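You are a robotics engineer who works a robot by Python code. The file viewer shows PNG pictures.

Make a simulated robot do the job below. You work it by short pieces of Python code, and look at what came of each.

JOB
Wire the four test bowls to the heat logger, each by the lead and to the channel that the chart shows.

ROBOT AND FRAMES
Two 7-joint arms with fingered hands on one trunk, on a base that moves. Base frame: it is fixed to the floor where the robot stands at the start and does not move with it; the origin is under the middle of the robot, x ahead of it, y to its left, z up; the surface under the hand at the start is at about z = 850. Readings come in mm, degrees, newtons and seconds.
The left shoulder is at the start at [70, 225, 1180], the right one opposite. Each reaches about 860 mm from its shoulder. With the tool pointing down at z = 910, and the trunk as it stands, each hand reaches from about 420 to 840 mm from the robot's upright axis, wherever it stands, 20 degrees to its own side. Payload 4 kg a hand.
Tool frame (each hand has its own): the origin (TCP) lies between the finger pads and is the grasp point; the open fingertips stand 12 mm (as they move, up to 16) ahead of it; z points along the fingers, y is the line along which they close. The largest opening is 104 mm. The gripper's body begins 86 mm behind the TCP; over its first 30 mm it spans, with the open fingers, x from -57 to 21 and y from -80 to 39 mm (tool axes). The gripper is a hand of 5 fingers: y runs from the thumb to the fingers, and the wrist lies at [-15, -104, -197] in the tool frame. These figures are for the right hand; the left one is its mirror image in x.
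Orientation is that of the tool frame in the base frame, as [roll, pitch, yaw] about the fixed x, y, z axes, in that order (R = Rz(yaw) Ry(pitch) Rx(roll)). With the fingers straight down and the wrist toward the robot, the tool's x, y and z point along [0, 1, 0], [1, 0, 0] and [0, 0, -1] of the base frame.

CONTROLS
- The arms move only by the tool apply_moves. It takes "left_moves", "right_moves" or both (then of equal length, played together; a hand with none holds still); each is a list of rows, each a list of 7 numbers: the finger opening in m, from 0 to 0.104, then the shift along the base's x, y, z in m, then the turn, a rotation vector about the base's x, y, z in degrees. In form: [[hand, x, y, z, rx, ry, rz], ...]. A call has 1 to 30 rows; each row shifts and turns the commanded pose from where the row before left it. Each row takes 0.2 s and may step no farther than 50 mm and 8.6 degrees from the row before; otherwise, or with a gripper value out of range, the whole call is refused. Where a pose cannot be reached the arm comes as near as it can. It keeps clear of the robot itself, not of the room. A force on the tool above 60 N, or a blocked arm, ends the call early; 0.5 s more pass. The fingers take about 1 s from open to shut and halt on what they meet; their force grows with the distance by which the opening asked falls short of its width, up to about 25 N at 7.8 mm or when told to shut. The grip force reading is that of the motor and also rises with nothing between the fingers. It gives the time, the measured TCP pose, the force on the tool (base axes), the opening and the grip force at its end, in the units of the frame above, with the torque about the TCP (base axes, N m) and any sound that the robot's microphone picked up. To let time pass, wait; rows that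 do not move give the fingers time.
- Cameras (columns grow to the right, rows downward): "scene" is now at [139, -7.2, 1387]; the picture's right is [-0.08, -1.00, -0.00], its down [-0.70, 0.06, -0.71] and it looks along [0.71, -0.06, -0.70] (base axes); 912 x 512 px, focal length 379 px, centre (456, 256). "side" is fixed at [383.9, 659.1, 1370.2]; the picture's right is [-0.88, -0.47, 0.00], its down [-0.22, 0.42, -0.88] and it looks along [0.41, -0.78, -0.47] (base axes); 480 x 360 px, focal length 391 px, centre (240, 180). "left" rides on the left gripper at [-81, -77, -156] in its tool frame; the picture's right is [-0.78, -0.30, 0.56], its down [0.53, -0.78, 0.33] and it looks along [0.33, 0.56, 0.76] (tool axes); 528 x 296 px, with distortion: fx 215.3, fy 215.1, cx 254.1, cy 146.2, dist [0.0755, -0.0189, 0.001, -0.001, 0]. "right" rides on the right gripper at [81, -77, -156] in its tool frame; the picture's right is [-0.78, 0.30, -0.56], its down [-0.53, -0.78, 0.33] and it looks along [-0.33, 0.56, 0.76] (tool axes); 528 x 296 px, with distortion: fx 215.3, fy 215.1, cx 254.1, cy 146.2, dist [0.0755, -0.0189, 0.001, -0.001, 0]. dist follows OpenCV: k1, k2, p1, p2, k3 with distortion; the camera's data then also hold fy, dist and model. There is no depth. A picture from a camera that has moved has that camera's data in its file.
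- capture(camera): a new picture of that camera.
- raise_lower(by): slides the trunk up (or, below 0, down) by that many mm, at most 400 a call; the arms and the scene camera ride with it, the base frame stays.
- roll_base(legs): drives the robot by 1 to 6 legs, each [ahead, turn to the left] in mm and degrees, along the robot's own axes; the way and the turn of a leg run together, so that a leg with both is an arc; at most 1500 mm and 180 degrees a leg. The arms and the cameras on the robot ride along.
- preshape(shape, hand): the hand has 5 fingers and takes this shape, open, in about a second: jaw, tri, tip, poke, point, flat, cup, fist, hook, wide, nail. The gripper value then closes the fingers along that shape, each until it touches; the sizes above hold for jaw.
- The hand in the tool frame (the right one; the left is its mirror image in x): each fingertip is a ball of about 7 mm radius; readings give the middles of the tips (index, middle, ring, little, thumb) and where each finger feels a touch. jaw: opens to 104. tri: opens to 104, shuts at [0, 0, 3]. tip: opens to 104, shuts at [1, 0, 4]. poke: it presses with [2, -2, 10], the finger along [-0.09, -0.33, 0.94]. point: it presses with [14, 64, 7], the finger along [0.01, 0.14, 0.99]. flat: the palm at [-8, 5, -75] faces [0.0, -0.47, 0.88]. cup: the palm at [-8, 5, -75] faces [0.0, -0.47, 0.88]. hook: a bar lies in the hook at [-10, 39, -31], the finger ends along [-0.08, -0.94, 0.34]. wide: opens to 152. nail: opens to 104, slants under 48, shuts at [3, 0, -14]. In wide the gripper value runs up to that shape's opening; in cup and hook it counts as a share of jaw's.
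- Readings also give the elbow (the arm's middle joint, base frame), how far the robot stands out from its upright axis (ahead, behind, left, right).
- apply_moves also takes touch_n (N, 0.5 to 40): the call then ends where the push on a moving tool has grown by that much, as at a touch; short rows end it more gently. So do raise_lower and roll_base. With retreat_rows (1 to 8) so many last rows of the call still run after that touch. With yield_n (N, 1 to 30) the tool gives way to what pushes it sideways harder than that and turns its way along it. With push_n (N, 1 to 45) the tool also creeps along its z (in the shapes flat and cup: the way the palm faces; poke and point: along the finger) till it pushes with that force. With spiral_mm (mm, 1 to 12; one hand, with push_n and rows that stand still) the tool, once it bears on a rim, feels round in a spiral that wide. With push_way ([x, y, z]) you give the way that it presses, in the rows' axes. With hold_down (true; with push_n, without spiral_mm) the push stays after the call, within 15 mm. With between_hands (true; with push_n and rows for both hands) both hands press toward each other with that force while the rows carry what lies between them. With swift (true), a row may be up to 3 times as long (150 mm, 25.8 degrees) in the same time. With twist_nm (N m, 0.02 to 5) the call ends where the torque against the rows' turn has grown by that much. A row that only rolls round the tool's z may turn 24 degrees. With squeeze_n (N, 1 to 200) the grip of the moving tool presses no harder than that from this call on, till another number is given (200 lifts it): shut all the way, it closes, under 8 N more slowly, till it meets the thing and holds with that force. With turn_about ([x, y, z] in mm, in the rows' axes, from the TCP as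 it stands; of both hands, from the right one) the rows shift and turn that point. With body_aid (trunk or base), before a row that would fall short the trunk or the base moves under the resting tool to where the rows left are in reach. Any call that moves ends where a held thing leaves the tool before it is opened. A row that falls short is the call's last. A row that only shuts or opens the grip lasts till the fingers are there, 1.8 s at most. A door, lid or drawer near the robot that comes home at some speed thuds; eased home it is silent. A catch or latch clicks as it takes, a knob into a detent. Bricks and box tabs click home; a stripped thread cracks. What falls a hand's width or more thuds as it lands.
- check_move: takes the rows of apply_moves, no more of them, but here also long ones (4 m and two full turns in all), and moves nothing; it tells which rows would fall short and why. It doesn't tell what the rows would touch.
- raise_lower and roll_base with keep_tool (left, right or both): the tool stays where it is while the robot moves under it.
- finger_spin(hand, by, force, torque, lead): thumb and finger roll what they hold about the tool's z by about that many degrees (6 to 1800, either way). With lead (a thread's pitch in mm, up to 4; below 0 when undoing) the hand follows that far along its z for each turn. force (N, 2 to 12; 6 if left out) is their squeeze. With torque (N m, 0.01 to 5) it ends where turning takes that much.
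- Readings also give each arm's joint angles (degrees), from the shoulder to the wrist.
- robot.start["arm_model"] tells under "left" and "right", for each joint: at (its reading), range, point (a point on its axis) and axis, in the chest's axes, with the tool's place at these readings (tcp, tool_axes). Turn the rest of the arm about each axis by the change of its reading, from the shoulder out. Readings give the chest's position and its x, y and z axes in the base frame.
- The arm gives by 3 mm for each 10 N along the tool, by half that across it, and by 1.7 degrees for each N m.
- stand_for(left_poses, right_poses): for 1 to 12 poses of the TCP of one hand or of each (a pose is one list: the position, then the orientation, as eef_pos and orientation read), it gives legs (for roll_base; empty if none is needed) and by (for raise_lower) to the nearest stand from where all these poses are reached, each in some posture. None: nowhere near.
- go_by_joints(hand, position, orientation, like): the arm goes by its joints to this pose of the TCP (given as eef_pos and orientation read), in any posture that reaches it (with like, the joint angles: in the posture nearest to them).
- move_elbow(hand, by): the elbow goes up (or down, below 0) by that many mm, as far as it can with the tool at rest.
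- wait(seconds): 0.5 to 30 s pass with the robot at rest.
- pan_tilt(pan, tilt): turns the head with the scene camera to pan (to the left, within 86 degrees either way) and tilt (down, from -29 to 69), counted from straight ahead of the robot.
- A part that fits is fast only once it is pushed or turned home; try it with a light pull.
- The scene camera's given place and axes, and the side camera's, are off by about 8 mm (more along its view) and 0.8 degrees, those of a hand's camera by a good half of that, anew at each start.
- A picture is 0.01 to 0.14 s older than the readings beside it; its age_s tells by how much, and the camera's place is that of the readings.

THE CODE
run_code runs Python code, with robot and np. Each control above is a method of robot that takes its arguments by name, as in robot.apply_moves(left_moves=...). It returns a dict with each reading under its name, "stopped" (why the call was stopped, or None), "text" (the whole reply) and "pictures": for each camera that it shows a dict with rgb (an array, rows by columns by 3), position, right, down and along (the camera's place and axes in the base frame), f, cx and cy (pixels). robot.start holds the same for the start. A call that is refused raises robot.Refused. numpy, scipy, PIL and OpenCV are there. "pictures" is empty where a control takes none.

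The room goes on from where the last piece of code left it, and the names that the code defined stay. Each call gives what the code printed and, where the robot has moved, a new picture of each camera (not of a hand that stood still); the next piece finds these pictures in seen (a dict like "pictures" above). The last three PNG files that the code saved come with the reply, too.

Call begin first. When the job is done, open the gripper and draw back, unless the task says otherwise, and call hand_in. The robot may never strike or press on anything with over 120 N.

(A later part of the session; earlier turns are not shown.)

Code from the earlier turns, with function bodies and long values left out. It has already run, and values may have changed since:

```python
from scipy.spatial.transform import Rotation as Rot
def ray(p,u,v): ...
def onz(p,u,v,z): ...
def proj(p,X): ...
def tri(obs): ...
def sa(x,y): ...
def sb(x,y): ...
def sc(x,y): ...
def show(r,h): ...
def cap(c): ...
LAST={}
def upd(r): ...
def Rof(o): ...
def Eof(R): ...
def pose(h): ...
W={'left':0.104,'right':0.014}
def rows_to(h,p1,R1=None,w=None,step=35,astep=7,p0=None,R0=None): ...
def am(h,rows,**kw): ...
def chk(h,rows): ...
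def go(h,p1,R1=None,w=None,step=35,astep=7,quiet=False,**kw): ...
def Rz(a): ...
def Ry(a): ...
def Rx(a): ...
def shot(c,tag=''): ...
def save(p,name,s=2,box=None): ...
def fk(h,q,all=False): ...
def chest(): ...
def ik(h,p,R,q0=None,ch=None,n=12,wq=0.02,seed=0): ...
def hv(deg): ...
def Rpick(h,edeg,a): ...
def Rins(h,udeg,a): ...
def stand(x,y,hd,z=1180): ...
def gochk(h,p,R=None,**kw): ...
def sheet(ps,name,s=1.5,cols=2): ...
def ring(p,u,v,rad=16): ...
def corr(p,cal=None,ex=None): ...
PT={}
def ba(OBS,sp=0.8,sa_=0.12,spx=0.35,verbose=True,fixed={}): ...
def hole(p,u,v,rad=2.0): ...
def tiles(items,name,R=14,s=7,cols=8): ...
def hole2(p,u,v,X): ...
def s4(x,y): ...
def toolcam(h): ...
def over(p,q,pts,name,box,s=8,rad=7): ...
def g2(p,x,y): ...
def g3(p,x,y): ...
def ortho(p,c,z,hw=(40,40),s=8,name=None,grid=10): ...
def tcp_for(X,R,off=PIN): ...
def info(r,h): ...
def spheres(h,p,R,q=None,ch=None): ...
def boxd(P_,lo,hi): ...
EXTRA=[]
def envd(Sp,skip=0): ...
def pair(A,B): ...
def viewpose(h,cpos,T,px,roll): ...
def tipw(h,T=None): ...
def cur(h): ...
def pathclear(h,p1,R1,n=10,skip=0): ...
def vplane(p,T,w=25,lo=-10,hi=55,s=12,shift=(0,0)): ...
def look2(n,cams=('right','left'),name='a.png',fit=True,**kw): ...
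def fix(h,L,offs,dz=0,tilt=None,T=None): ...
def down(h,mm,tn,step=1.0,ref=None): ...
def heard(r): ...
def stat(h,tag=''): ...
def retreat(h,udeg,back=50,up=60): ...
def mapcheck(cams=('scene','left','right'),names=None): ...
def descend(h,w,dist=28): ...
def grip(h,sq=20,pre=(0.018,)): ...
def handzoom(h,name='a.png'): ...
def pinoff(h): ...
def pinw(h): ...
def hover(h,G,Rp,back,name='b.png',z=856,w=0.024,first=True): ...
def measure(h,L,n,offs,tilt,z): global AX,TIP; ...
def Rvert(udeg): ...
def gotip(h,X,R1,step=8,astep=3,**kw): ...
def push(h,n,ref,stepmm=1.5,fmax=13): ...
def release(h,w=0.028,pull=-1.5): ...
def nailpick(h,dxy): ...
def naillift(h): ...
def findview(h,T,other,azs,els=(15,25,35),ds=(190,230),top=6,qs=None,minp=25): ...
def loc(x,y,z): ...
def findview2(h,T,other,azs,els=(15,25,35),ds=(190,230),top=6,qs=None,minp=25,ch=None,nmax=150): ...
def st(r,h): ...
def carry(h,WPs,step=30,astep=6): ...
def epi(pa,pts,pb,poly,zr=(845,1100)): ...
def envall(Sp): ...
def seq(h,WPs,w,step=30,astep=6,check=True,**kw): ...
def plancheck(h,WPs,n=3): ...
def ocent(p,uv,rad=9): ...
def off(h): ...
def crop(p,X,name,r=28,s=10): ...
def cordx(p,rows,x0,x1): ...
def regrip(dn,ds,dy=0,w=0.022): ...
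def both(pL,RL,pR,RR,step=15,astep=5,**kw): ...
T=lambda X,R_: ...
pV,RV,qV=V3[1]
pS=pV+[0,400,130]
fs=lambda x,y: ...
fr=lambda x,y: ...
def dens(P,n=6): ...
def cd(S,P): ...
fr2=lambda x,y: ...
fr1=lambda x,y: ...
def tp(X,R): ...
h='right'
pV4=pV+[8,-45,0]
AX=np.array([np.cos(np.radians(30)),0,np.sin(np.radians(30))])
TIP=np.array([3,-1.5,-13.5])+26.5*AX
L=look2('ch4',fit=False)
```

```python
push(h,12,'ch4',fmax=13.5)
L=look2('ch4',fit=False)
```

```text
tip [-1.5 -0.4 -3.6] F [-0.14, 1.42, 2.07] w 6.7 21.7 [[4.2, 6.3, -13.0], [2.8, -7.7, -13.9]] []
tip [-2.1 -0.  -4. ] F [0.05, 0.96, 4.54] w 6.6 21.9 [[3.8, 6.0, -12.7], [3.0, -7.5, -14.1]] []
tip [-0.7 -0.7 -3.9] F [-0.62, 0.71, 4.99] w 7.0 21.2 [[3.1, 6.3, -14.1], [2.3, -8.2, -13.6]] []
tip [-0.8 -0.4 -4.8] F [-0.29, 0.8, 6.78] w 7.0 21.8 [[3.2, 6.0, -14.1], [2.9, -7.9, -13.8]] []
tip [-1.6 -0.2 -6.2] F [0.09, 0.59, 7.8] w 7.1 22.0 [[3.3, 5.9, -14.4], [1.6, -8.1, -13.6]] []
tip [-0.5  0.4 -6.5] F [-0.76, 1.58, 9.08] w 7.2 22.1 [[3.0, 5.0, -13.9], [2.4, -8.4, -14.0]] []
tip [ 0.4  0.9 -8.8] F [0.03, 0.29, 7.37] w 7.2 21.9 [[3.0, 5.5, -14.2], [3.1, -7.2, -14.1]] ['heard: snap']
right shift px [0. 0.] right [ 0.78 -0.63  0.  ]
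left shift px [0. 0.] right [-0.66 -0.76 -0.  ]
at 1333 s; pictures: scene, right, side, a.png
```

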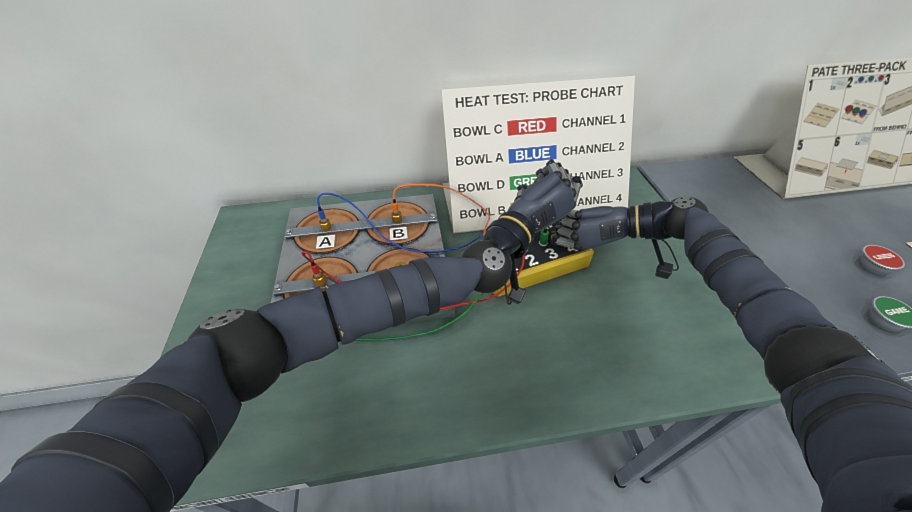

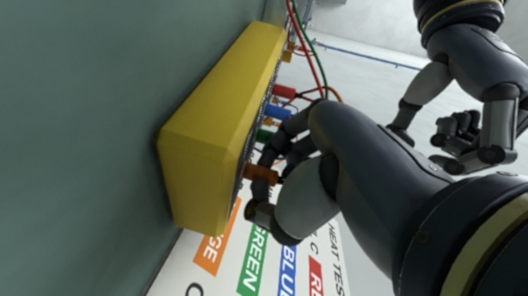

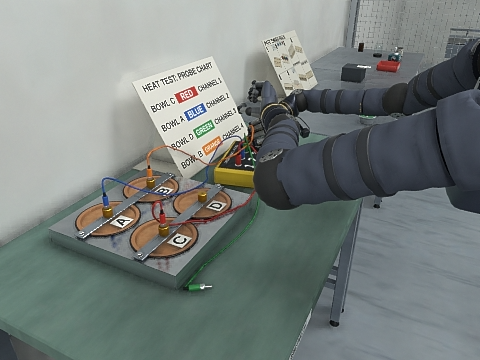

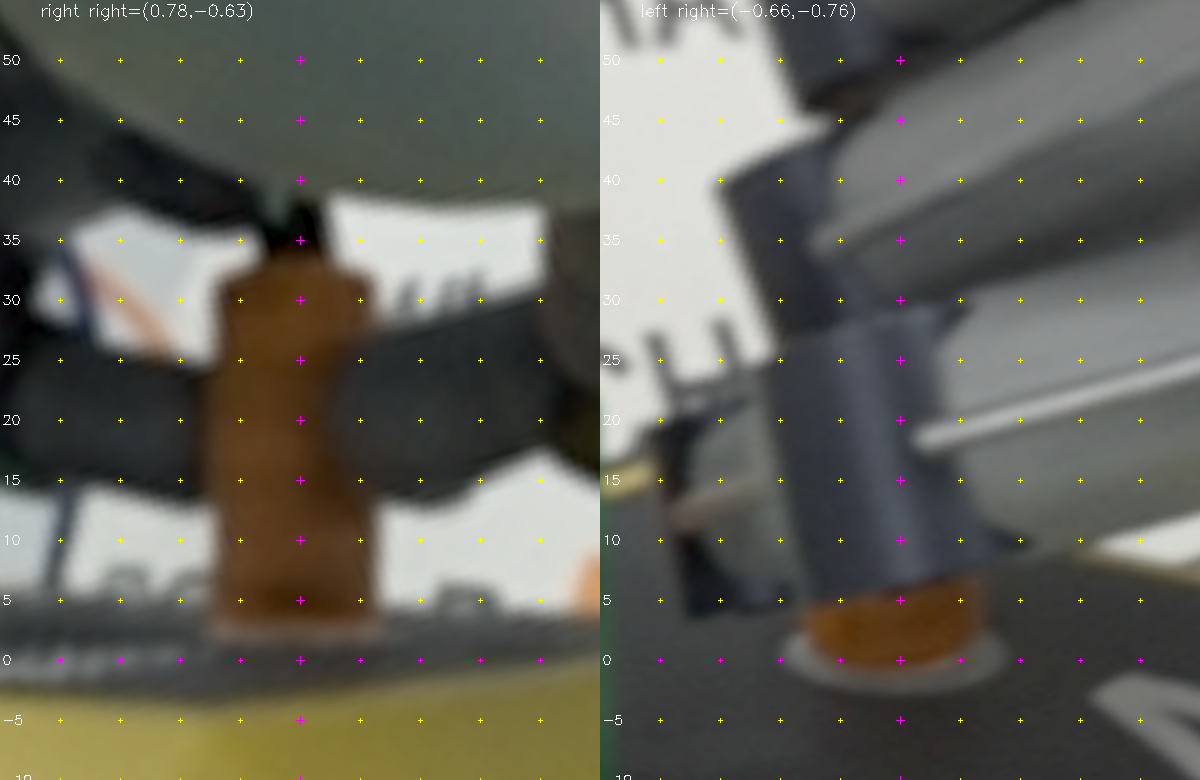

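```python
for i in range(10):
    F=LAST[h+'_mean force'][2]
    if F<-1.0: break
    d=float(np.clip((F+1.5)*0.5,0.8,3))
    r=am(h,[[W[h],0,0,d/1000,0,0,0]]); r2=upd(robot.wait(seconds=0.5)); print('z',r2[h+'_eef_pos'][2],'F',r2[h+'_mean force'],heard(r)+heard(r2))
r=am(h,[[0.012,0,0,0,0,0,0],[0.018,0,0,0,0,0,0],[0.018,0,0,0,0,0,0],[0.018,0,0,0,0,0,0]]); st(r,h)
seq('left',[(pV4+[0,130,55],RV),(pV4+[0,290,110],RV),(pS,RV)],0.02,step=25,astep=6)
p,R=pose(h)
r=go(h,p-hv(25)*18+[0,0,3],R,step=5,touch_n=6)
if not r['stopped']:
    go(h,p-hv(25)*18-hv(55)*50+[0,0,20],R,step=10)
    go(h,p-hv(25)*18-hv(55)*110+[0,0,90],R,step=20)
upd(robot.wait(seconds=0.5)); s=shot('scene'); save(s,'a.png',3,(170,170,640,440)); pr=shot('right'); save(pr,'b.png',2.5)
ortho(s,(705,205),856,(50,50),8,'c.png')
```

```text
z 914.7 F [-0.16, 0.11, 2.88] []
z 915.3 F [-1.33, 1.11, -2.13] []
t 1338.0 w 18.3 gf 0.0 [] F [0.6, 0.9, -0.2] []
left at [ 860.2  172.6 1198.5] err 3.1 0.2 J [44.5, 57.9, -40.7, 106.1, -46.2, 10.4, 48.5]
right at [ 873.2 -346.   918.6] err 0.6 mm 0.1 deg F [0.5, 0.2, -0.7] w 18.3 J [39.9, 44.1, -32.9, 55.3, 123.1, -68.3, -158.9]
right at [ 841.8 -388.   936.2] err 2.5 mm 0.1 deg F [-0.1, 0.5, 0.0] w 18.3 J [35.6, 50.5, -29.0, 59.6, 125.9, -71.4, -158.4]
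right at [ 812.2 -435.8 1005.6] err 2.6 mm 0.1 deg F [0.5, -0.2, -0.1] w 18.3 J [33.9, 60.5, -25.4, 66.0, 131.1, -75.3, -153.9]
at 1347 s; pictures: scene, right, left, side, a.png, b.png, c.png
```

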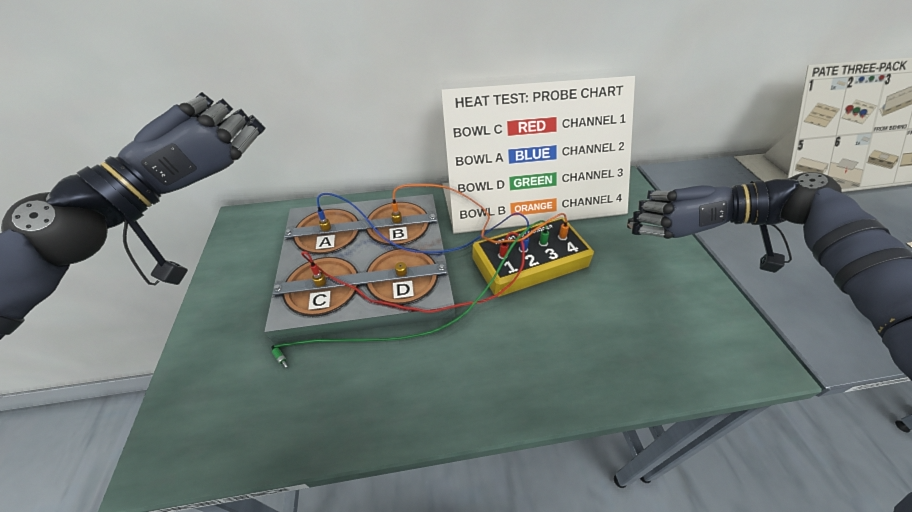

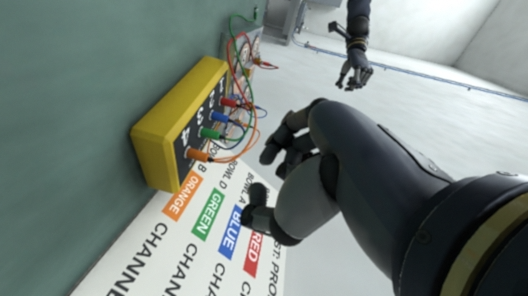

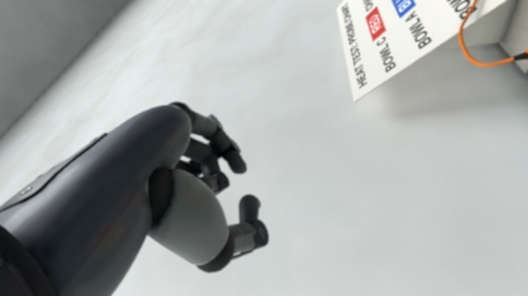

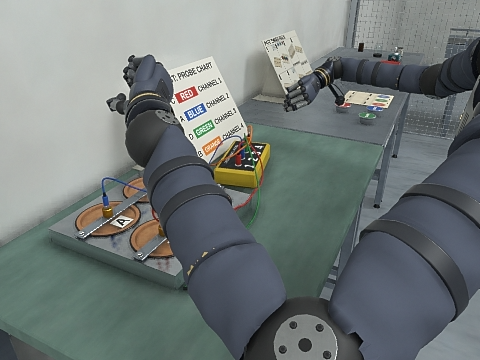

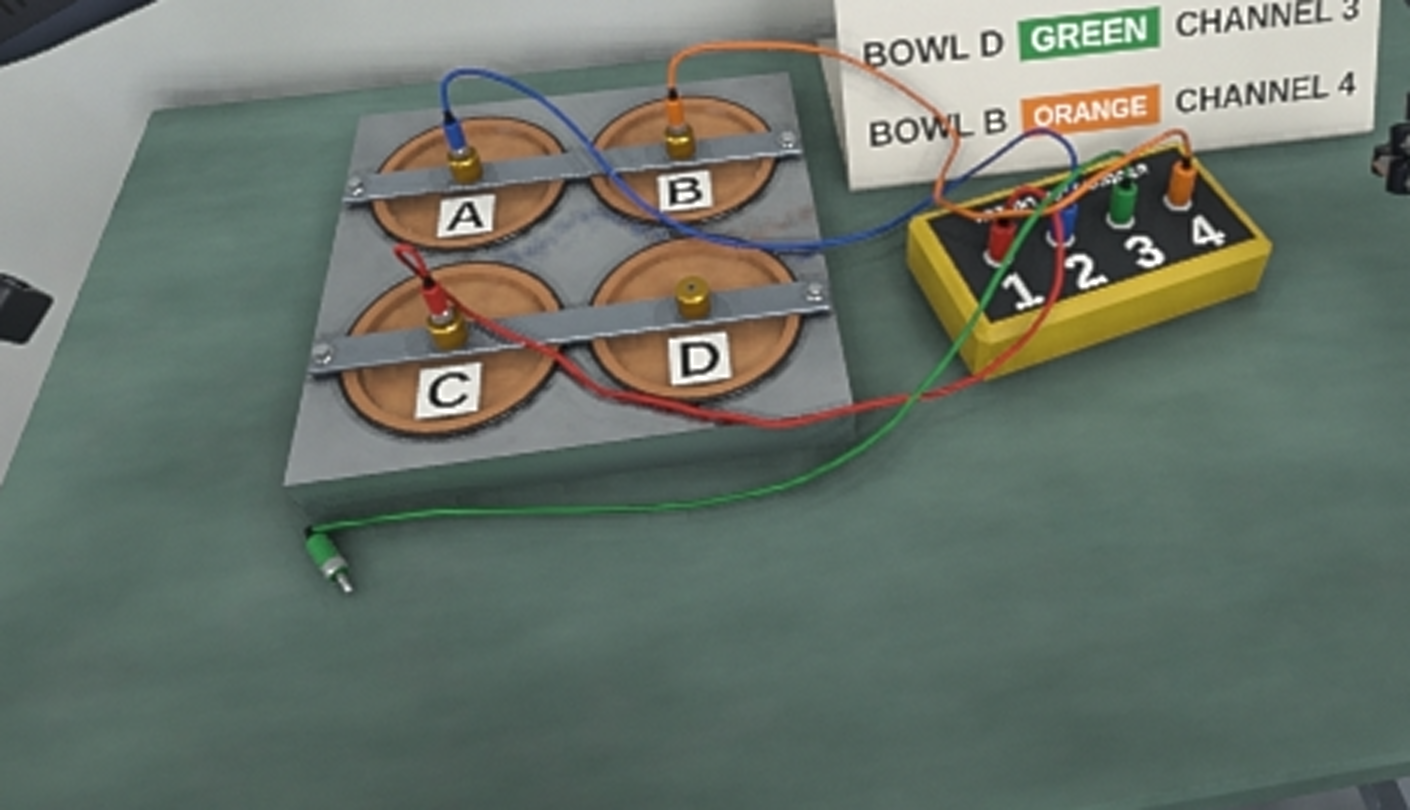

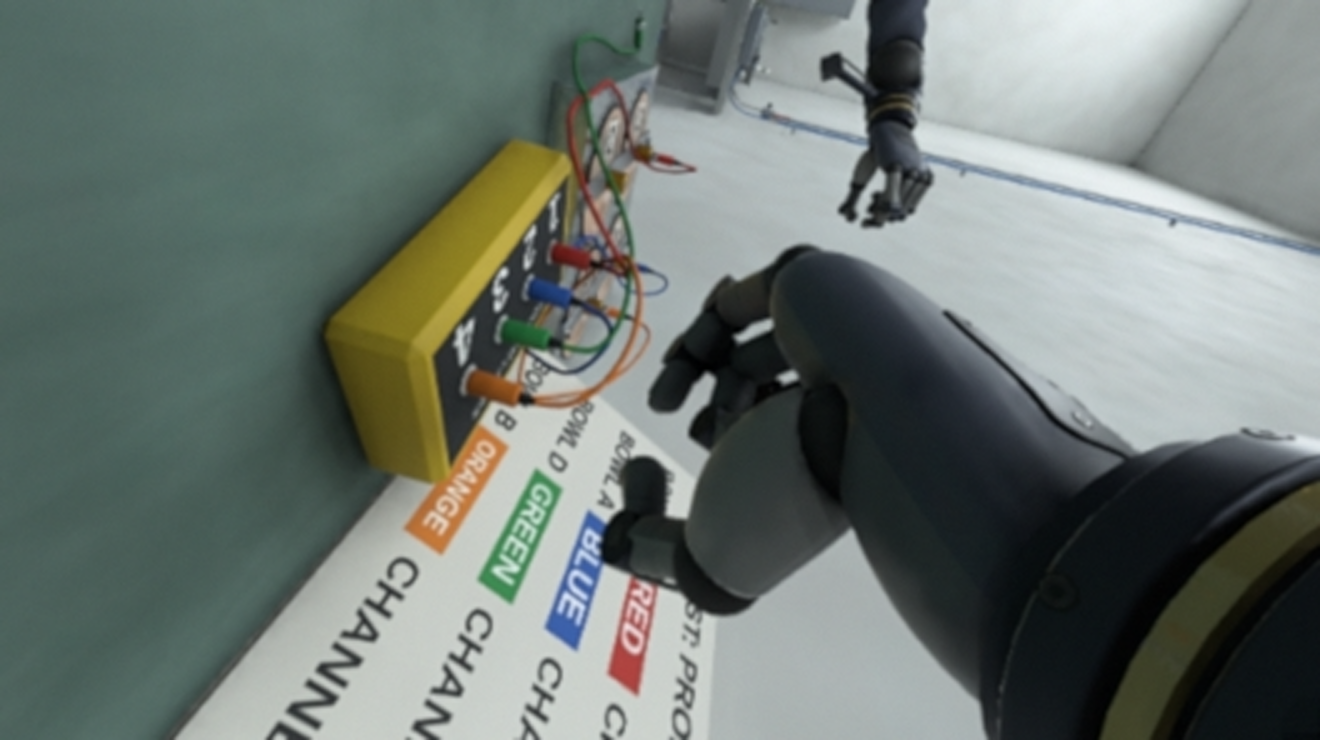

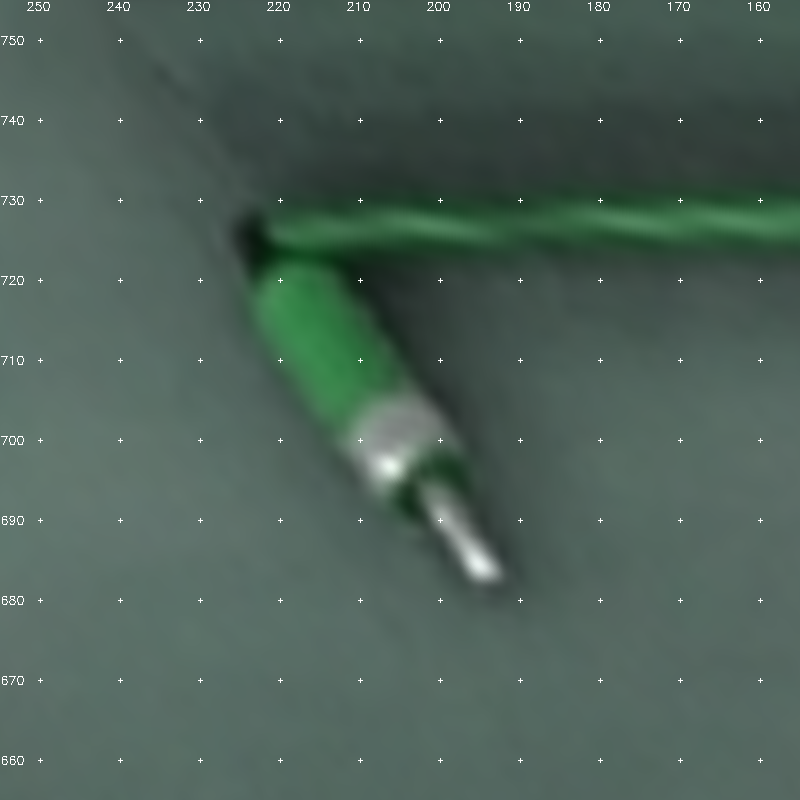

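```python
EXTRA.append(('orange4',[800,-355,0],[890,-150,1000]))
AXs,TIPs=AX.copy(),TIP.copy()
AX=np.array([np.cos(np.radians(29)),0,np.sin(np.radians(29))]); TIP=np.array([3,-2,-12.])+29*AX
TD=np.array([831.6,-10.5,912.5]); print(PT['D'])
qR=np.array([42,45,-38,66,120,-60,-149.])
for u in(0,10,20,30,40):
    R=Rvert(u); p=TD+[0,0,-14]-R@TIP; o=ik('right',p,R,qR)[0]; S=spheres('right',p,R,o[2]); print(u,o,envall(S),envd(S[3:]),S[9,:3].round())
R=Rvert(20); p=TD+[0,0,10]-R@TIP; o=ik('right',p,R,qR)[0]; SD=spheres('right',p,R,o[2])
VL=findview2('left',TD,SD,(105,115,125,135),els=(12,20),ds=(200,240),top=8,qs=np.array([41.3,30,-56.6,100,0,-14.4,-1.9]))
```

```text
[831.55 -10.48 914.16]
0 (np.float64(0.0), 46, array([ 41.,  23., -62.,  94.,  16., -32., -39.]), array([ 499., -366., 1019.])) {'tray': 15, 'D': -4} (43, 'tray') [655. -94. 931.]
10 (np.float64(0.0), 49, array([ 44.,  26., -63.,  91.,  41., -25., -63.]), array([ 506., -382., 1034.])) {'tray': 15, 'D': -4} (21, 'green3') [ 672. -123.  931.]
20 (np.float64(0.0), 51, array([ 47.,  28., -65.,  86.,  75., -24., -96.]), array([ 515., -390., 1048.])) {'tray': 15, 'D': -4} (1, 'green3') [ 694. -149.  931.]
30 (np.float64(0.0), 46, array([  41.,   23.,  -51.,   80.,   90.,  -40., -123.]), array([ 504., -366., 1023.])) {'tray': 15, 'logger': 34, 'D': -4} (-11, 'green3') [ 720. -171.  931.]
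40 (np.float64(0.0), 34, array([  45.,   21.,  -51.,   72.,  103.,  -50., -138.]), array([ 521., -358., 1036.])) {'tray': 15, 'logger': 10, 'ch1': 27, 'D': -4} (-22, 'orange4') [ 750. -188.  931.]
0 (135, 20, 200, (470, 70), 120) [684. -61. 965.] [ -79.  -19. -155.] 31 [  46.   44.  -79.  113. -108.   19.    1.] (46, 'table') 44
1 (125, 20, 200, (470, 70), 120) [677. -35. 965.] [ -79.  -19. -165.] 35 [ 41.  46. -68. 109. -76.  33. -36.] (46, 'table') 42
2 (115, 20, 200, (470, 70), 20) [ 863.   39. 1067.] [108. -69.  41.] 60 [ 52.  41. -63.  84. -10.  33.   3.] (41, 'redC') 48
3 (115, 20, 240, (450, 150), 0) [ 838.   55. 1062.] [118. -58.  21.] 65 [ 54.  43. -63.  79. -14.  47.  22.] (49, 'redC') 51
4 (115, 20, 240, (450, 150), 100) [678.  22. 959.] [ -92.  -27. -162.] 37 [ 46.  52. -67. 107. -72.  48. -28.] (53, 'redC') 53
5 (115, 20, 240, (400, 60), 20) [ 864.   74. 1055.] [134. -70.  22.] 54 [ 57.  48. -71.  90. -14.  23.  11.] (49, 'redC') 54
6 (115, 20, 240, (470, 70), 20) [ 847.   73. 1080.] [108. -69.  41.] 56 [ 46.  45. -54.  88. -17.  35.  11.] (63, 'redC') 68
7 (115, 20, 240, (470, 70), 40) [ 804.   50. 1089.] [ 55. -85.  85.] 50 [ 45.  47. -54.  94. -23.  40.  -2.] (61, 'redC') 47
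192 candidates
at 1347 s; pictures: none, as the robot has not moved
```

```python
hl='left'; PO=np.array([-2.7,0,-13.])
GP=np.array([704,208,856.]); Rq=Rpick(hl,204,-28)
Rm2=Rot.from_rotvec(Rot.from_matrix(Rq@RV.T).as_rotvec()*0.5).as_matrix()@RV
WL=[(np.array([770,200,1080.]),Rm2),(tp(GP+[-10,0,80],Rq),Rq),(tp(GP,Rq),Rq)]
for e,X in((204,[675,190,872]),(180,[650,160,872]),(160,[635,135,872]),(145,[625,120,872])):
    R=Rpick(hl,e,-28); WL.append((tp(X,R),R))
plancheck(hl,WL)
rc=[];p0,R0=pose(hl)
for p_,R_ in WL: rc+=rows_to(hl,p_,R_,0.026,70,15,p0=p0,R0=R0); p0,R0=p_,R_
print(len(rc),chk(hl,rc[:30])['text'][:500])
```

```text
[ 770.  200. 1080.] margin 20 [  14.   50.   -9.  124. -118.   44.  123.] pair 448 {}
[702. 211. 926.] margin 19 [   5.   38.   -8.  123. -132.   71.  132.] pair 435 {'tray': 34}
[712. 211. 846.] margin 25 [   1.   32.   -9.  112. -136.   61.  122.] pair 429 {'table': -14, 'tray': -7}
[683. 193. 862.] margin 24 [  -4.   28.   -7.  120. -140.   66.  124.] pair 425 {'table': -13, 'tray': 4}
[658. 160. 862.] margin 24 [   5.   49.  -25.  118. -115.   54.  112.] pair 433 {'table': -2, 'tray': 36}
[643. 132. 862.] margin 28 [ 28.  58. -53. 113. -93.  48.  93.] pair 450 {'table': -2}
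[632. 115. 862.] margin 32 [ 42.  58. -68. 109. -81.  51.  77.] pair 452 {'table': -2}
14 every row is in reach
left fingertips at the last pose, as now bent (base frame): [[613.0, 107.0, 872.0], [621.0, 127.0, 907.0], [631.0, 124.0, 922.0], [638.0, 120.0, 933.0], [633.0, 136.0, 873.0]]
at 1347 s; pictures: scene, side
```

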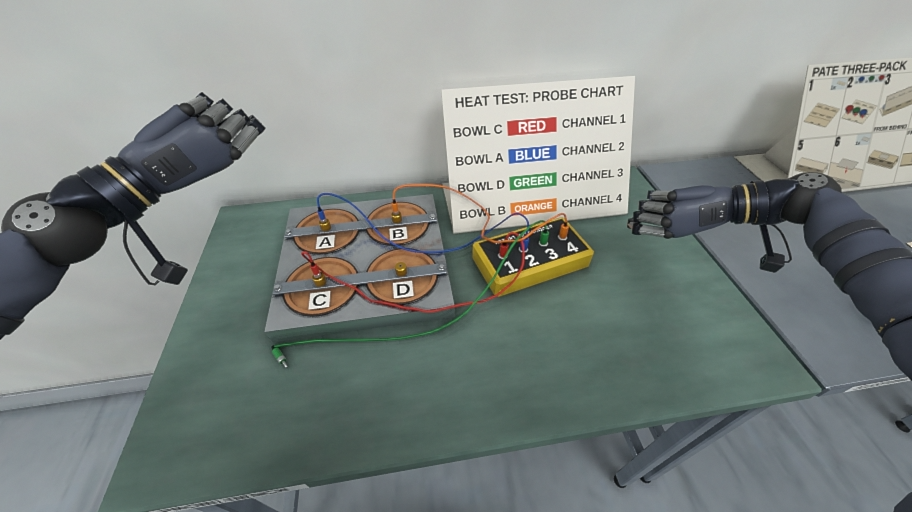

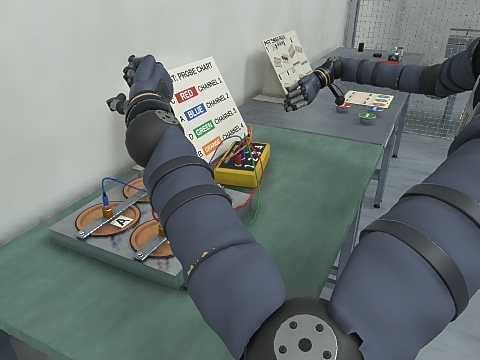

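```python
r=seq(hl,WL[:2],0.023,step=25,astep=6); print(LAST['left_elbow'])
if r is not None and not r['stopped']: hover(hl,GP+[0,0,2],Rq,hv(204)*0,z=856,w=0.023,first=False)
sd=shot('side'); save(sd,'a.png',5,(120,200,300,340))
```

```text
left at [698.8 211.5 926.2] err 3.0 0.3 J [103.7, 65.8, -135.5, 123.2, 28.6, -24.0, 20.6]
[427.9, 491.7, 1269.0]
left at [715.7 211.3 869.6] err 3.4 mm 0.3 deg F [0.4, -0.5, 0.2] w 22.8 J [87.6, 62.8, -125.1, 115.1, 22.0, -22.1, 22.6]
pinch [707.25 207.72 881.55] elbow [447.3, 482.3, 1226.2]
at 1352 s; pictures: scene, left, side, b.png, a.png
```

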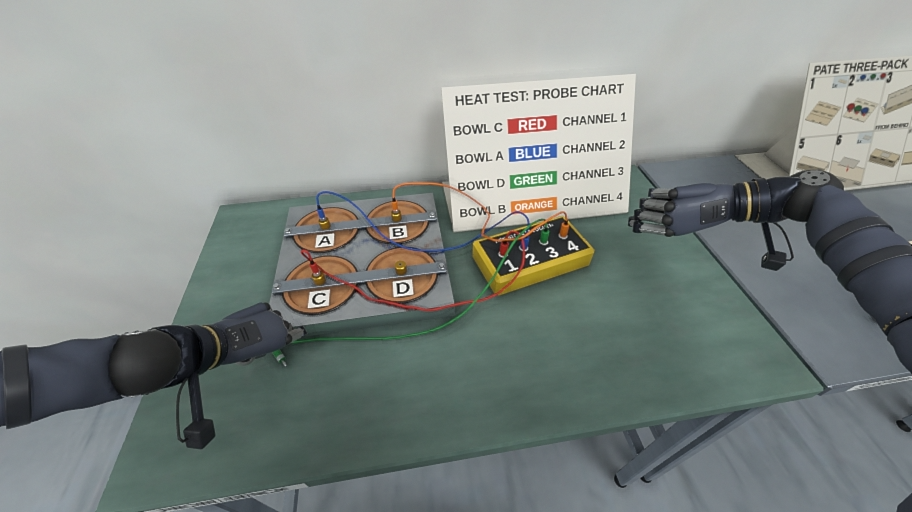

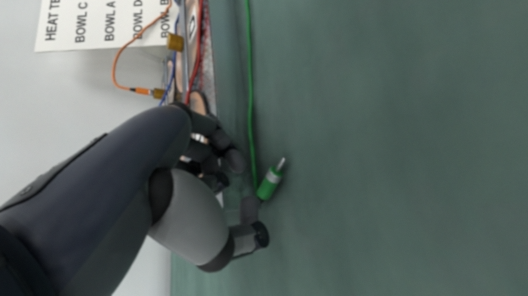

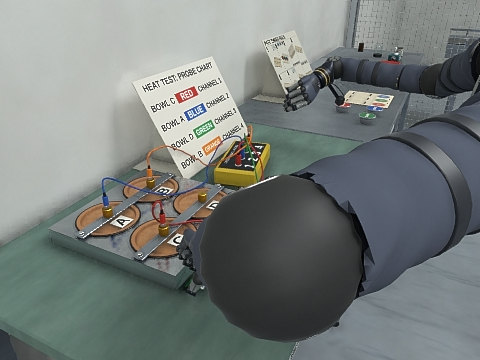

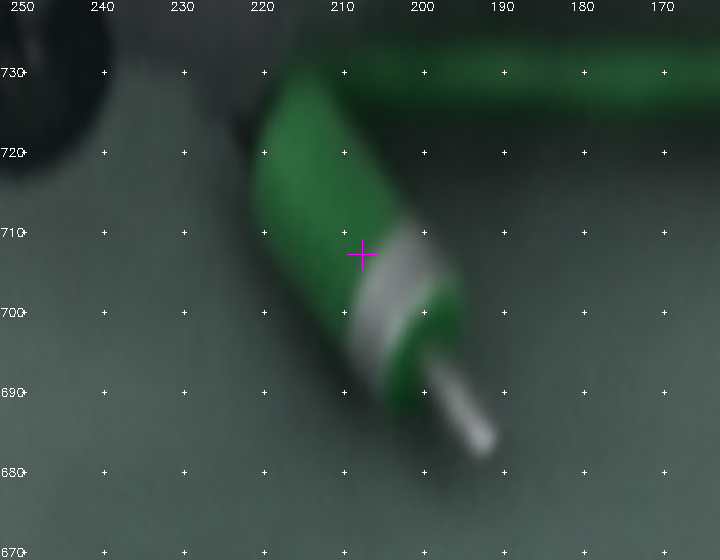

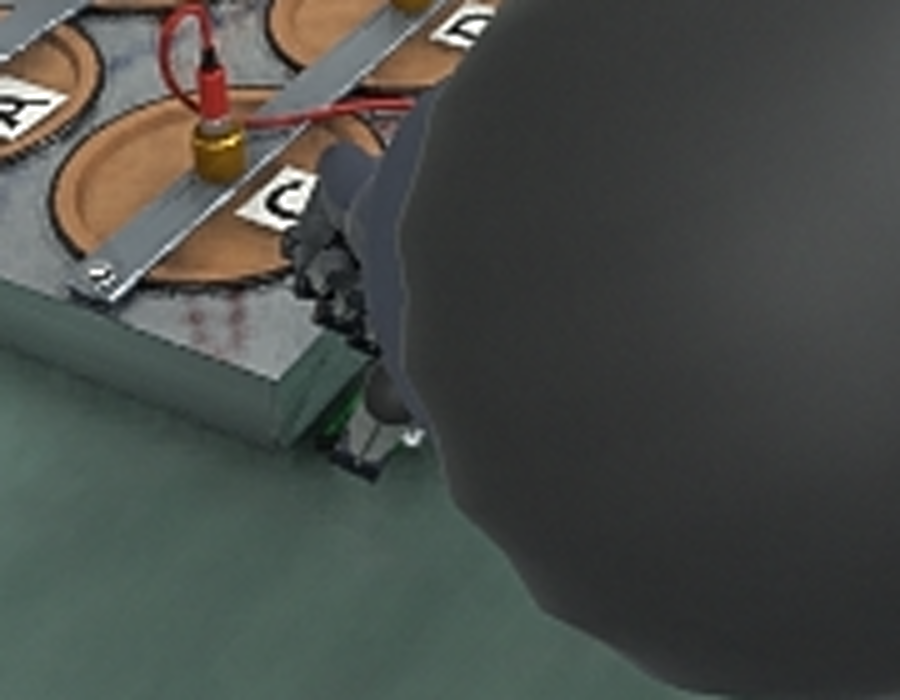

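```python
am(hl,[[0.023,-0.0025,-0.0035,0,0,0,0]])
r=am(hl,[[0.023,0,0,-0.005,0,0,0]]*2+[[0.023,0,0,-0.0015,0,0,0]]*14,touch_n=2.5); print(pinw(hl),r.get(hl+'_touch'),r[hl+'_ft_force'])
handzoom(hl,'b.png')
if pinw(hl)[2]<860.5:
    r=am(hl,[[0.0,0,0,0,0,0,0]]*5,squeeze_n=5,push_n=3,push_way=[0,0,-1]); print(pinw(hl)); st(r,hl); handzoom(hl)
```

```text
STOP stopped in row 13 (left hand): the force on the tool changed by as much as was asked; the commanded pose now lies on the row's line, as far along as the tool got
[703.43 204.95 858.35] [[-5.0, 14.1, -7.2], None, None, None, None] [0.2, 0.6, 0.6]
[703.83 204.85 858.65]
t 1359.2 w 7.3 gf 5.2 [[-4.4, 6.2, -9.7], None, None, None, [-0.4, -8.5, -9.8]] F [0.9, 0.0, 3.9] []
at 1359 s; pictures: scene, left, side, b.png, a.png
```

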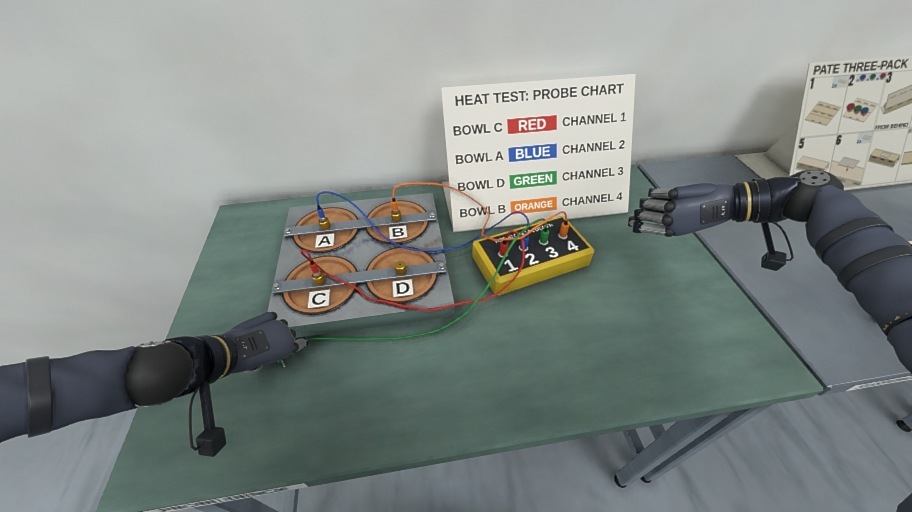

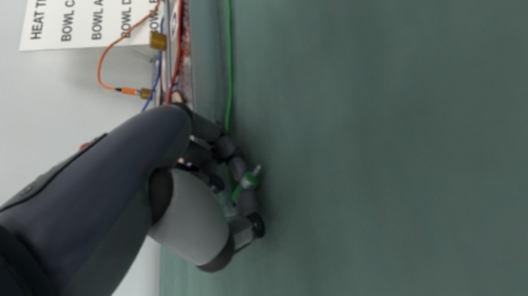

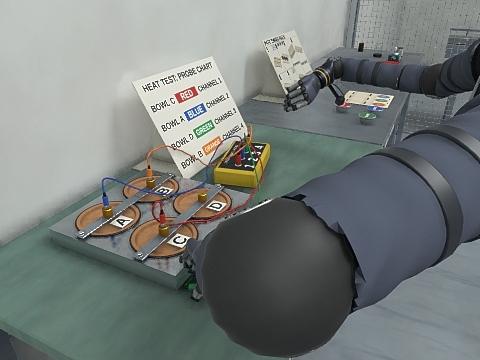

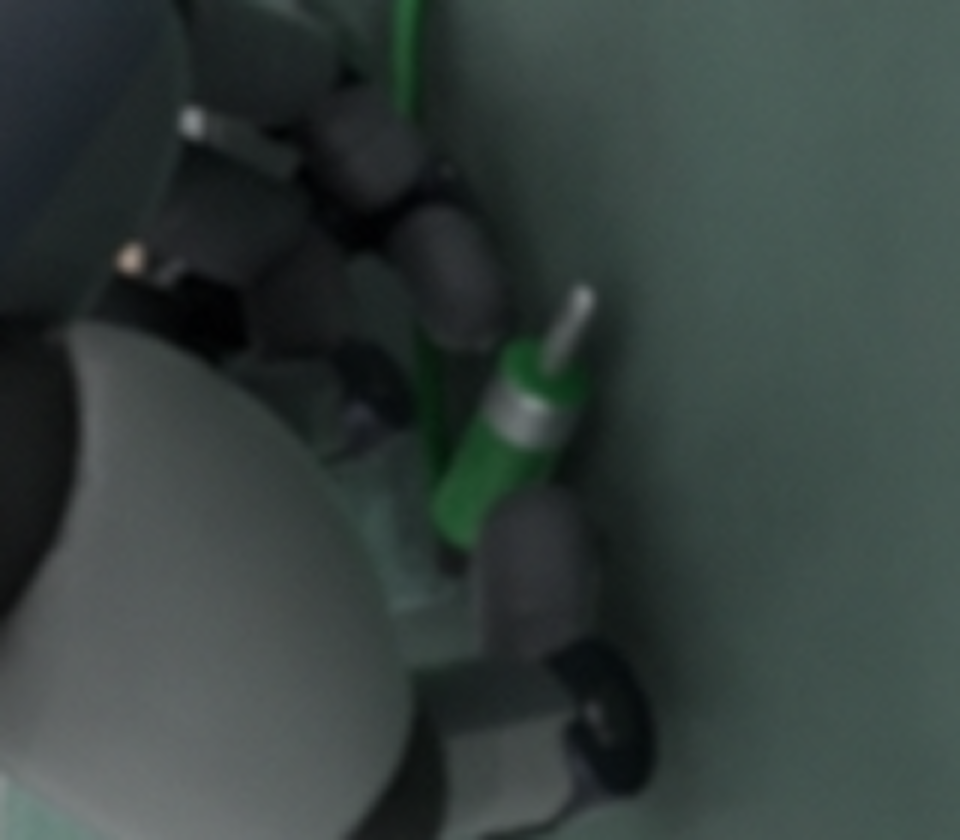

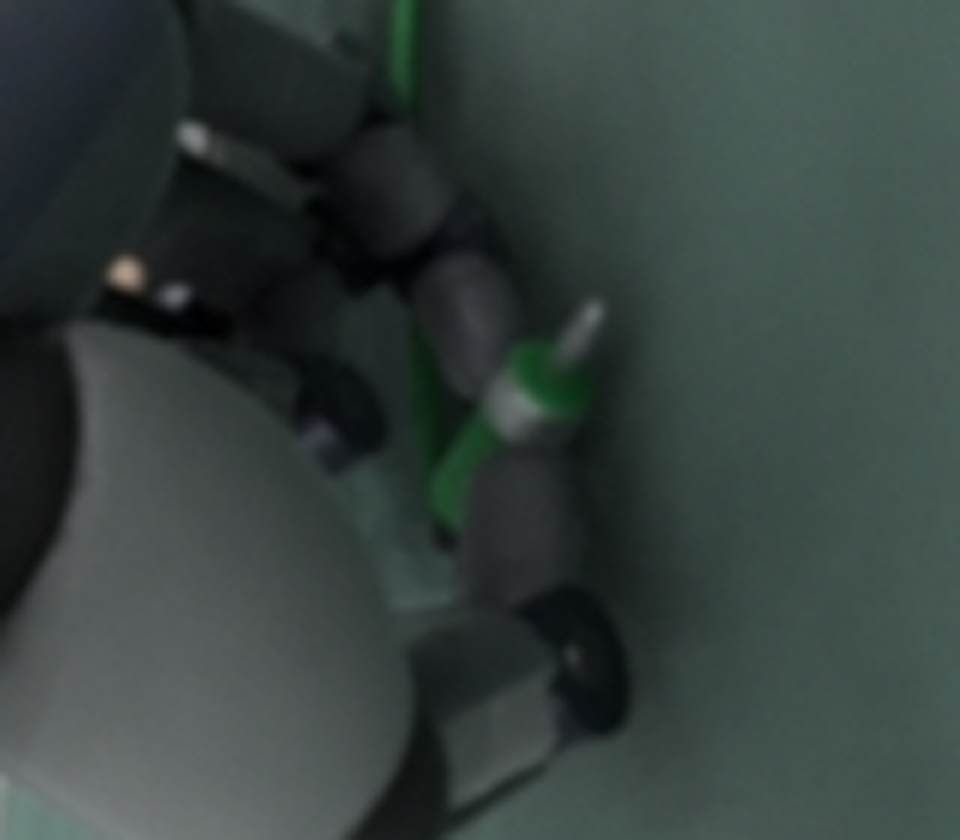

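```python
r=am(hl,[[0.0,0,0,0,0,0,0]]*3,squeeze_n=10); st(r,hl)
r=am(hl,[[0.0,-0.001,0,0.003,0,0,0]]*3); st(r,hl)
r=am(hl,[[0.0,0,0,0,0,0,0]]*4,squeeze_n=20); st(r,hl)
WL=[]
for e,X in((204,[675,190,868]),(180,[650,160,868]),(160,[632,140,868]),(142,[618,130,868])):
    R=Rpick(hl,e,-28); WL.append((tp(X,R),R))
if not r['stopped']:
    r=seq(hl,WL,0.0,step=8,astep=4)
    if r is not None:
        st(r,hl)
        if not r['stopped']:
            r=am(hl,[[0.0,0,0,-0.0015,0,0,0]]*11,touch_n=2); st(r,hl); print(pinw(hl))
handzoom(hl)
```

```text
t 1359.9 w 6.8 gf 10.4 [[-2.7, 4.8, -10.7], None, None, None, [-1.1, -8.0, -8.6]] F [0.0, -1.2, 2.7] []
t 1361.0 w 6.8 gf 4.2 [[-2.9, 4.1, -12.4], None, None, None, [-1.8, -7.3, -10.6]] F [0.5, 0.1, -0.2] []
t 1361.8 w 5.5 gf 9.5 [[-2.7, 3.7, -10.4], None, None, None, [0.0, -8.6, -9.8]] F [-0.1, -0.4, -0.9] []
left at [623.9 123.6 858.1] err 1.4 0.3 J [99.3, 48.7, -143.3, 109.4, -21.6, 24.1, 34.4]
t 1366.7 w 5.5 gf 8.7 [[-2.0, 3.6, -9.3], None, None, None, [-1.1, -7.6, -10.0]] F [-0.5, 0.7, -1.1] []
STOP stopped in row 9 (left hand): the force on the tool changed by as much as was asked; the commanded pose now lies on the row's line, as far along as the tool got
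t 1369.1 w 5.8 gf 9.0 [[-2.2, 4.6, -9.6], None, None, None, [-1.5, -8.3, -10.1]] F [0.2, -0.4, 1.0] []
[616.73 129.16 859.28]
at 1369 s; pictures: scene, left, side, a.png
```

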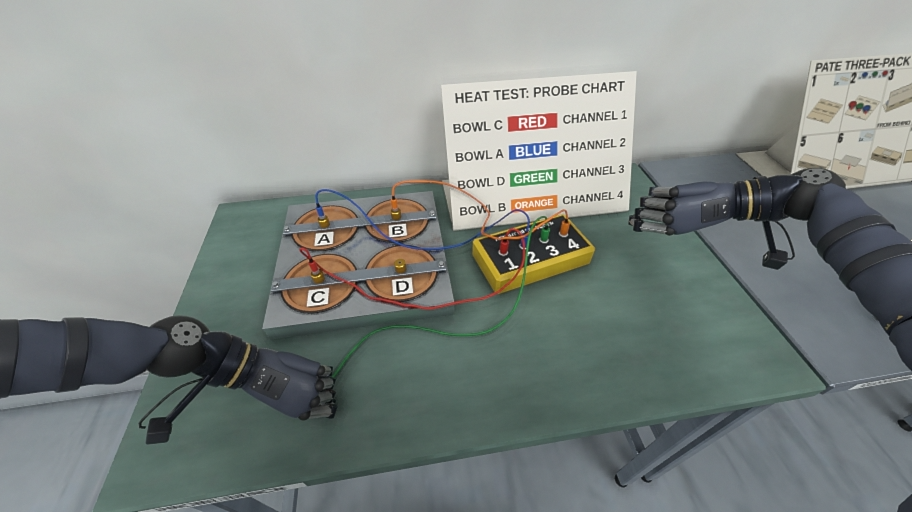

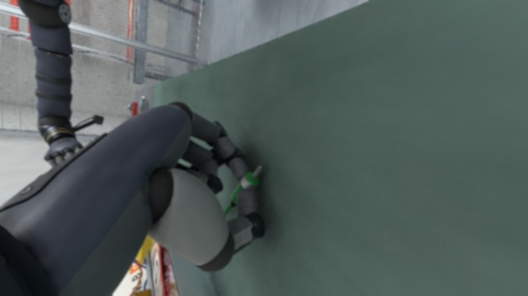

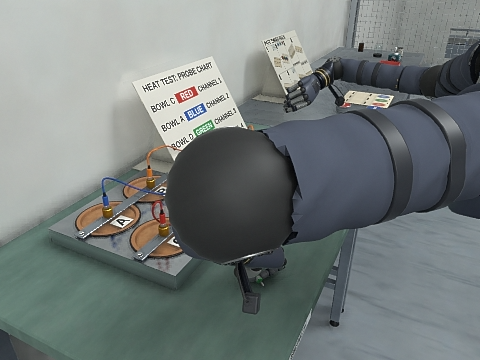

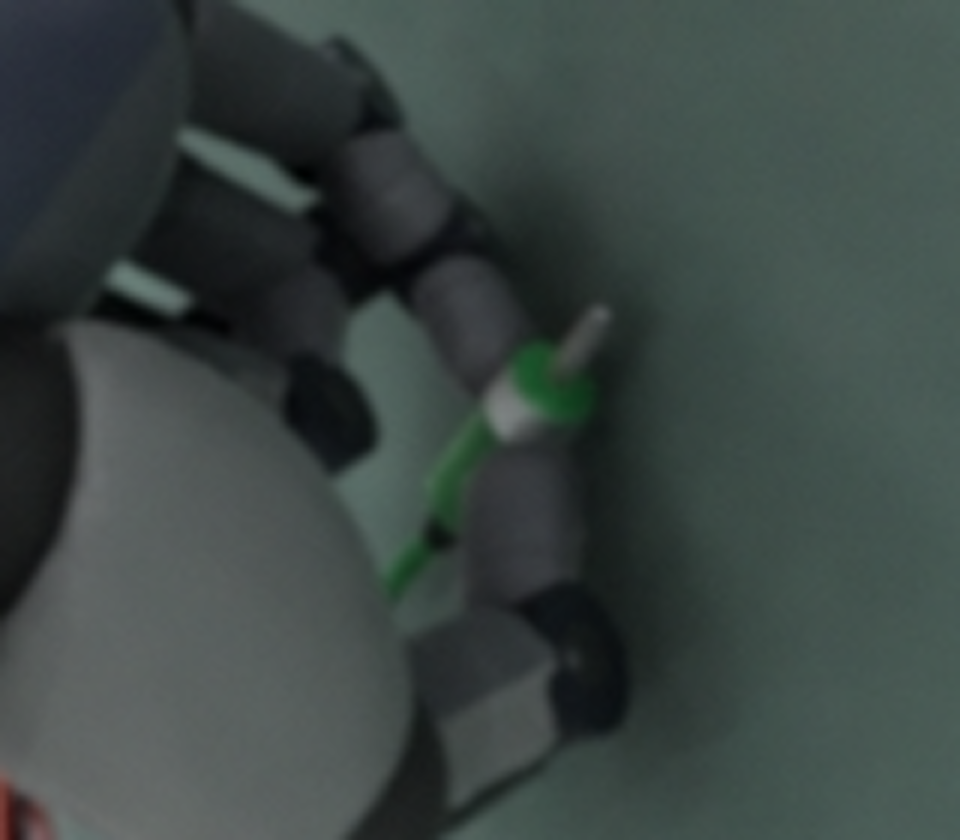

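```python
r=am(hl,[[0.012,0,0,0,0,0,0],[0.018,0,0,0,0,0,0],[0.024,0,0,0,0,0,0],[0.024,0,0,0,0,0,0]]); st(r,hl)
am(hl,[[0.024,0,0,0.008,0,0,0]]*4)
pD,RD,qD=VL[3]; pDs=pD+[0,190,130]
Ra=Rpick(hl,175,-28); Rb=Rot.from_rotvec(Rot.from_matrix(RD@Ra.T).as_rotvec()*0.5).as_matrix()@Ra
WL=[(tp([665,170,970],Ra),Ra),(np.array([760,220,1100.]),Rb),(pDs,RD)]
plancheck(hl,WL+[(pD,RD)])
seq(hl,WL,0.02,step=25,astep=6)
upd(robot.wait(seconds=0.5)); s=shot('scene'); ortho(s,(620,128),856,(50,50),8,'a.png')
```

```text
t 1370.9 w 24.3 gf 0.0 [] F [0.1, 0.4, -0.4] []
[673. 169. 960.] margin 22 [ 53.  71. -67. 122. -92.  43. 118.] pair 459 {}
[ 760.  220. 1100.] margin 27 [ 56.  72. -54. 100. -40.  50.  66.] pair 463 {}
[ 838.  245. 1192.] margin 44 [ 67.  58. -58.  69. -13.  71.  37.] pair 453 {}
[ 838.   55. 1062.] margin 53 [ 48.  40. -52.  80. -27.  49.  31.] pair 436 {}
left at [ 842.1  245.2 1191.1] err 4.2 0.1 J [82.7, 60.4, -84.3, 67.6, 2.8, 71.1, 28.2]
at 1377 s; pictures: scene, left, side, a.png
```

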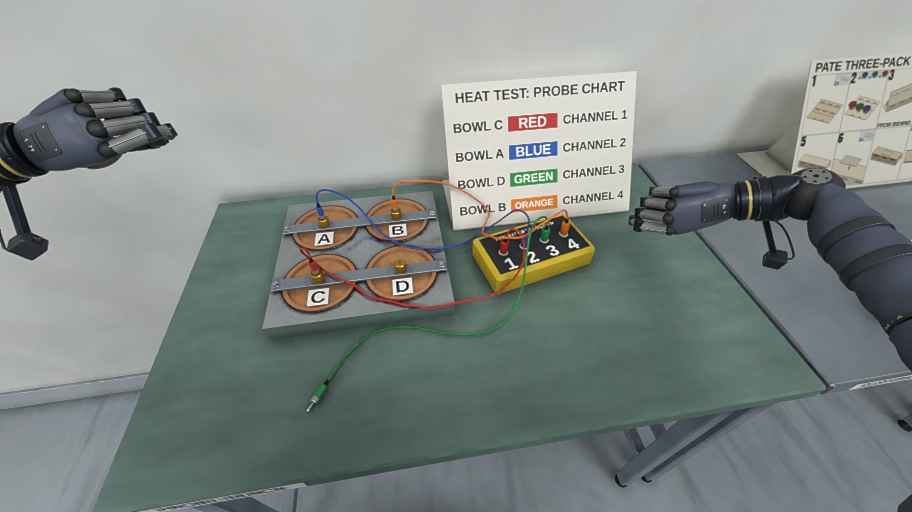

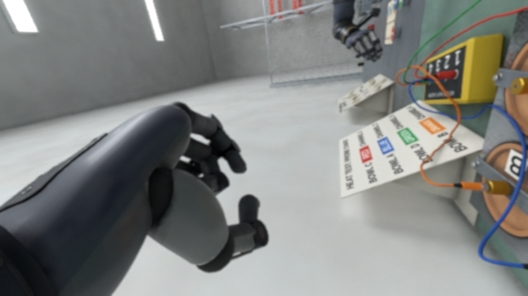

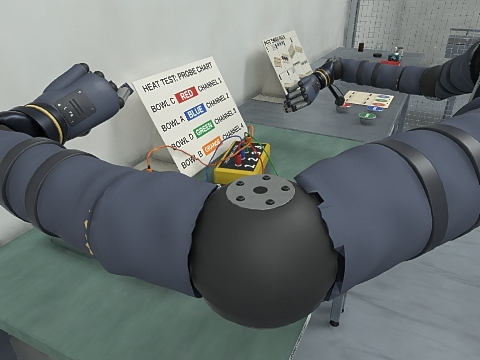

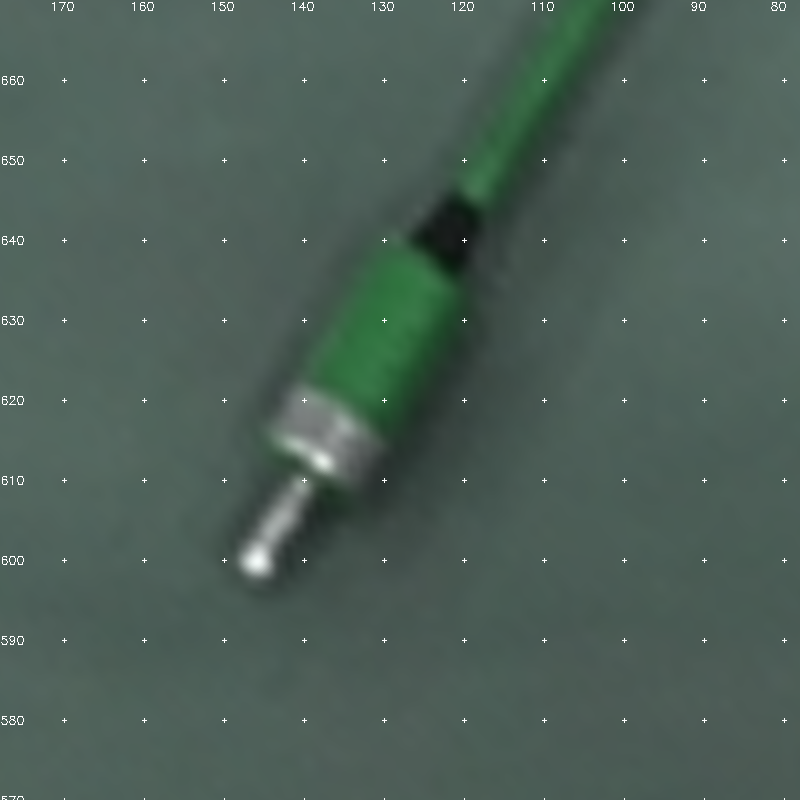

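```python
h='right'
G=np.array([624,130.5,857.]); Rp=Rpick(h,150,29)
WR=[(np.array([730,-370,1030.]),Rins(h,8,70)),(np.array([650,-140,1020.]),Rins(h,-20,105)),(tcp_for(G+[0,-20,90],Rp,pinoff(h)),Rp)]
plancheck(h,WR+[(tcp_for(G,Rp,pinoff(h)),Rp)])
r=seq(h,WR,0.024,step=25,astep=6)
if r is not None and not r['stopped']: hover(h,G,Rp,hv(150)*0,z=856,w=0.024,first=False)
```

```text
[ 730. -370. 1030.] margin 38 [ 49.  69. -40.  95. 111. -77. -87.] pair 456 {}
[ 650. -140. 1020.] margin 32 [ 66.  52. -65. 112. 100. -67. -11.] pair 355 {}
[620. 113. 933.] margin 33 [ 57.  16. -75.  96.  75. -55.  20.] pair 229 {}
[620. 133. 843.] margin 33 [ 48.  10. -75.  84.  71. -50.  10.] pair 249 {'table': -14, 'tray': 23}
right at [619.7 111.5 933.7] err 1.5 0.3 J [52.7, 14.3, -68.9, 96.4, 71.6, -59.8, 18.6]
right at [620.4 133.8 867.5] err 1.2 mm 0.4 deg F [-0.2, -0.6, 0.2] w 24.1 J [47.4, 10.4, -71.7, 87.2, 69.4, -53.4, 11.7]
pinch [624.31 131.31 881.59] elbow [533.3, -292.5, 1017.1]
at 1385 s; pictures: scene, right, side, b.png
```

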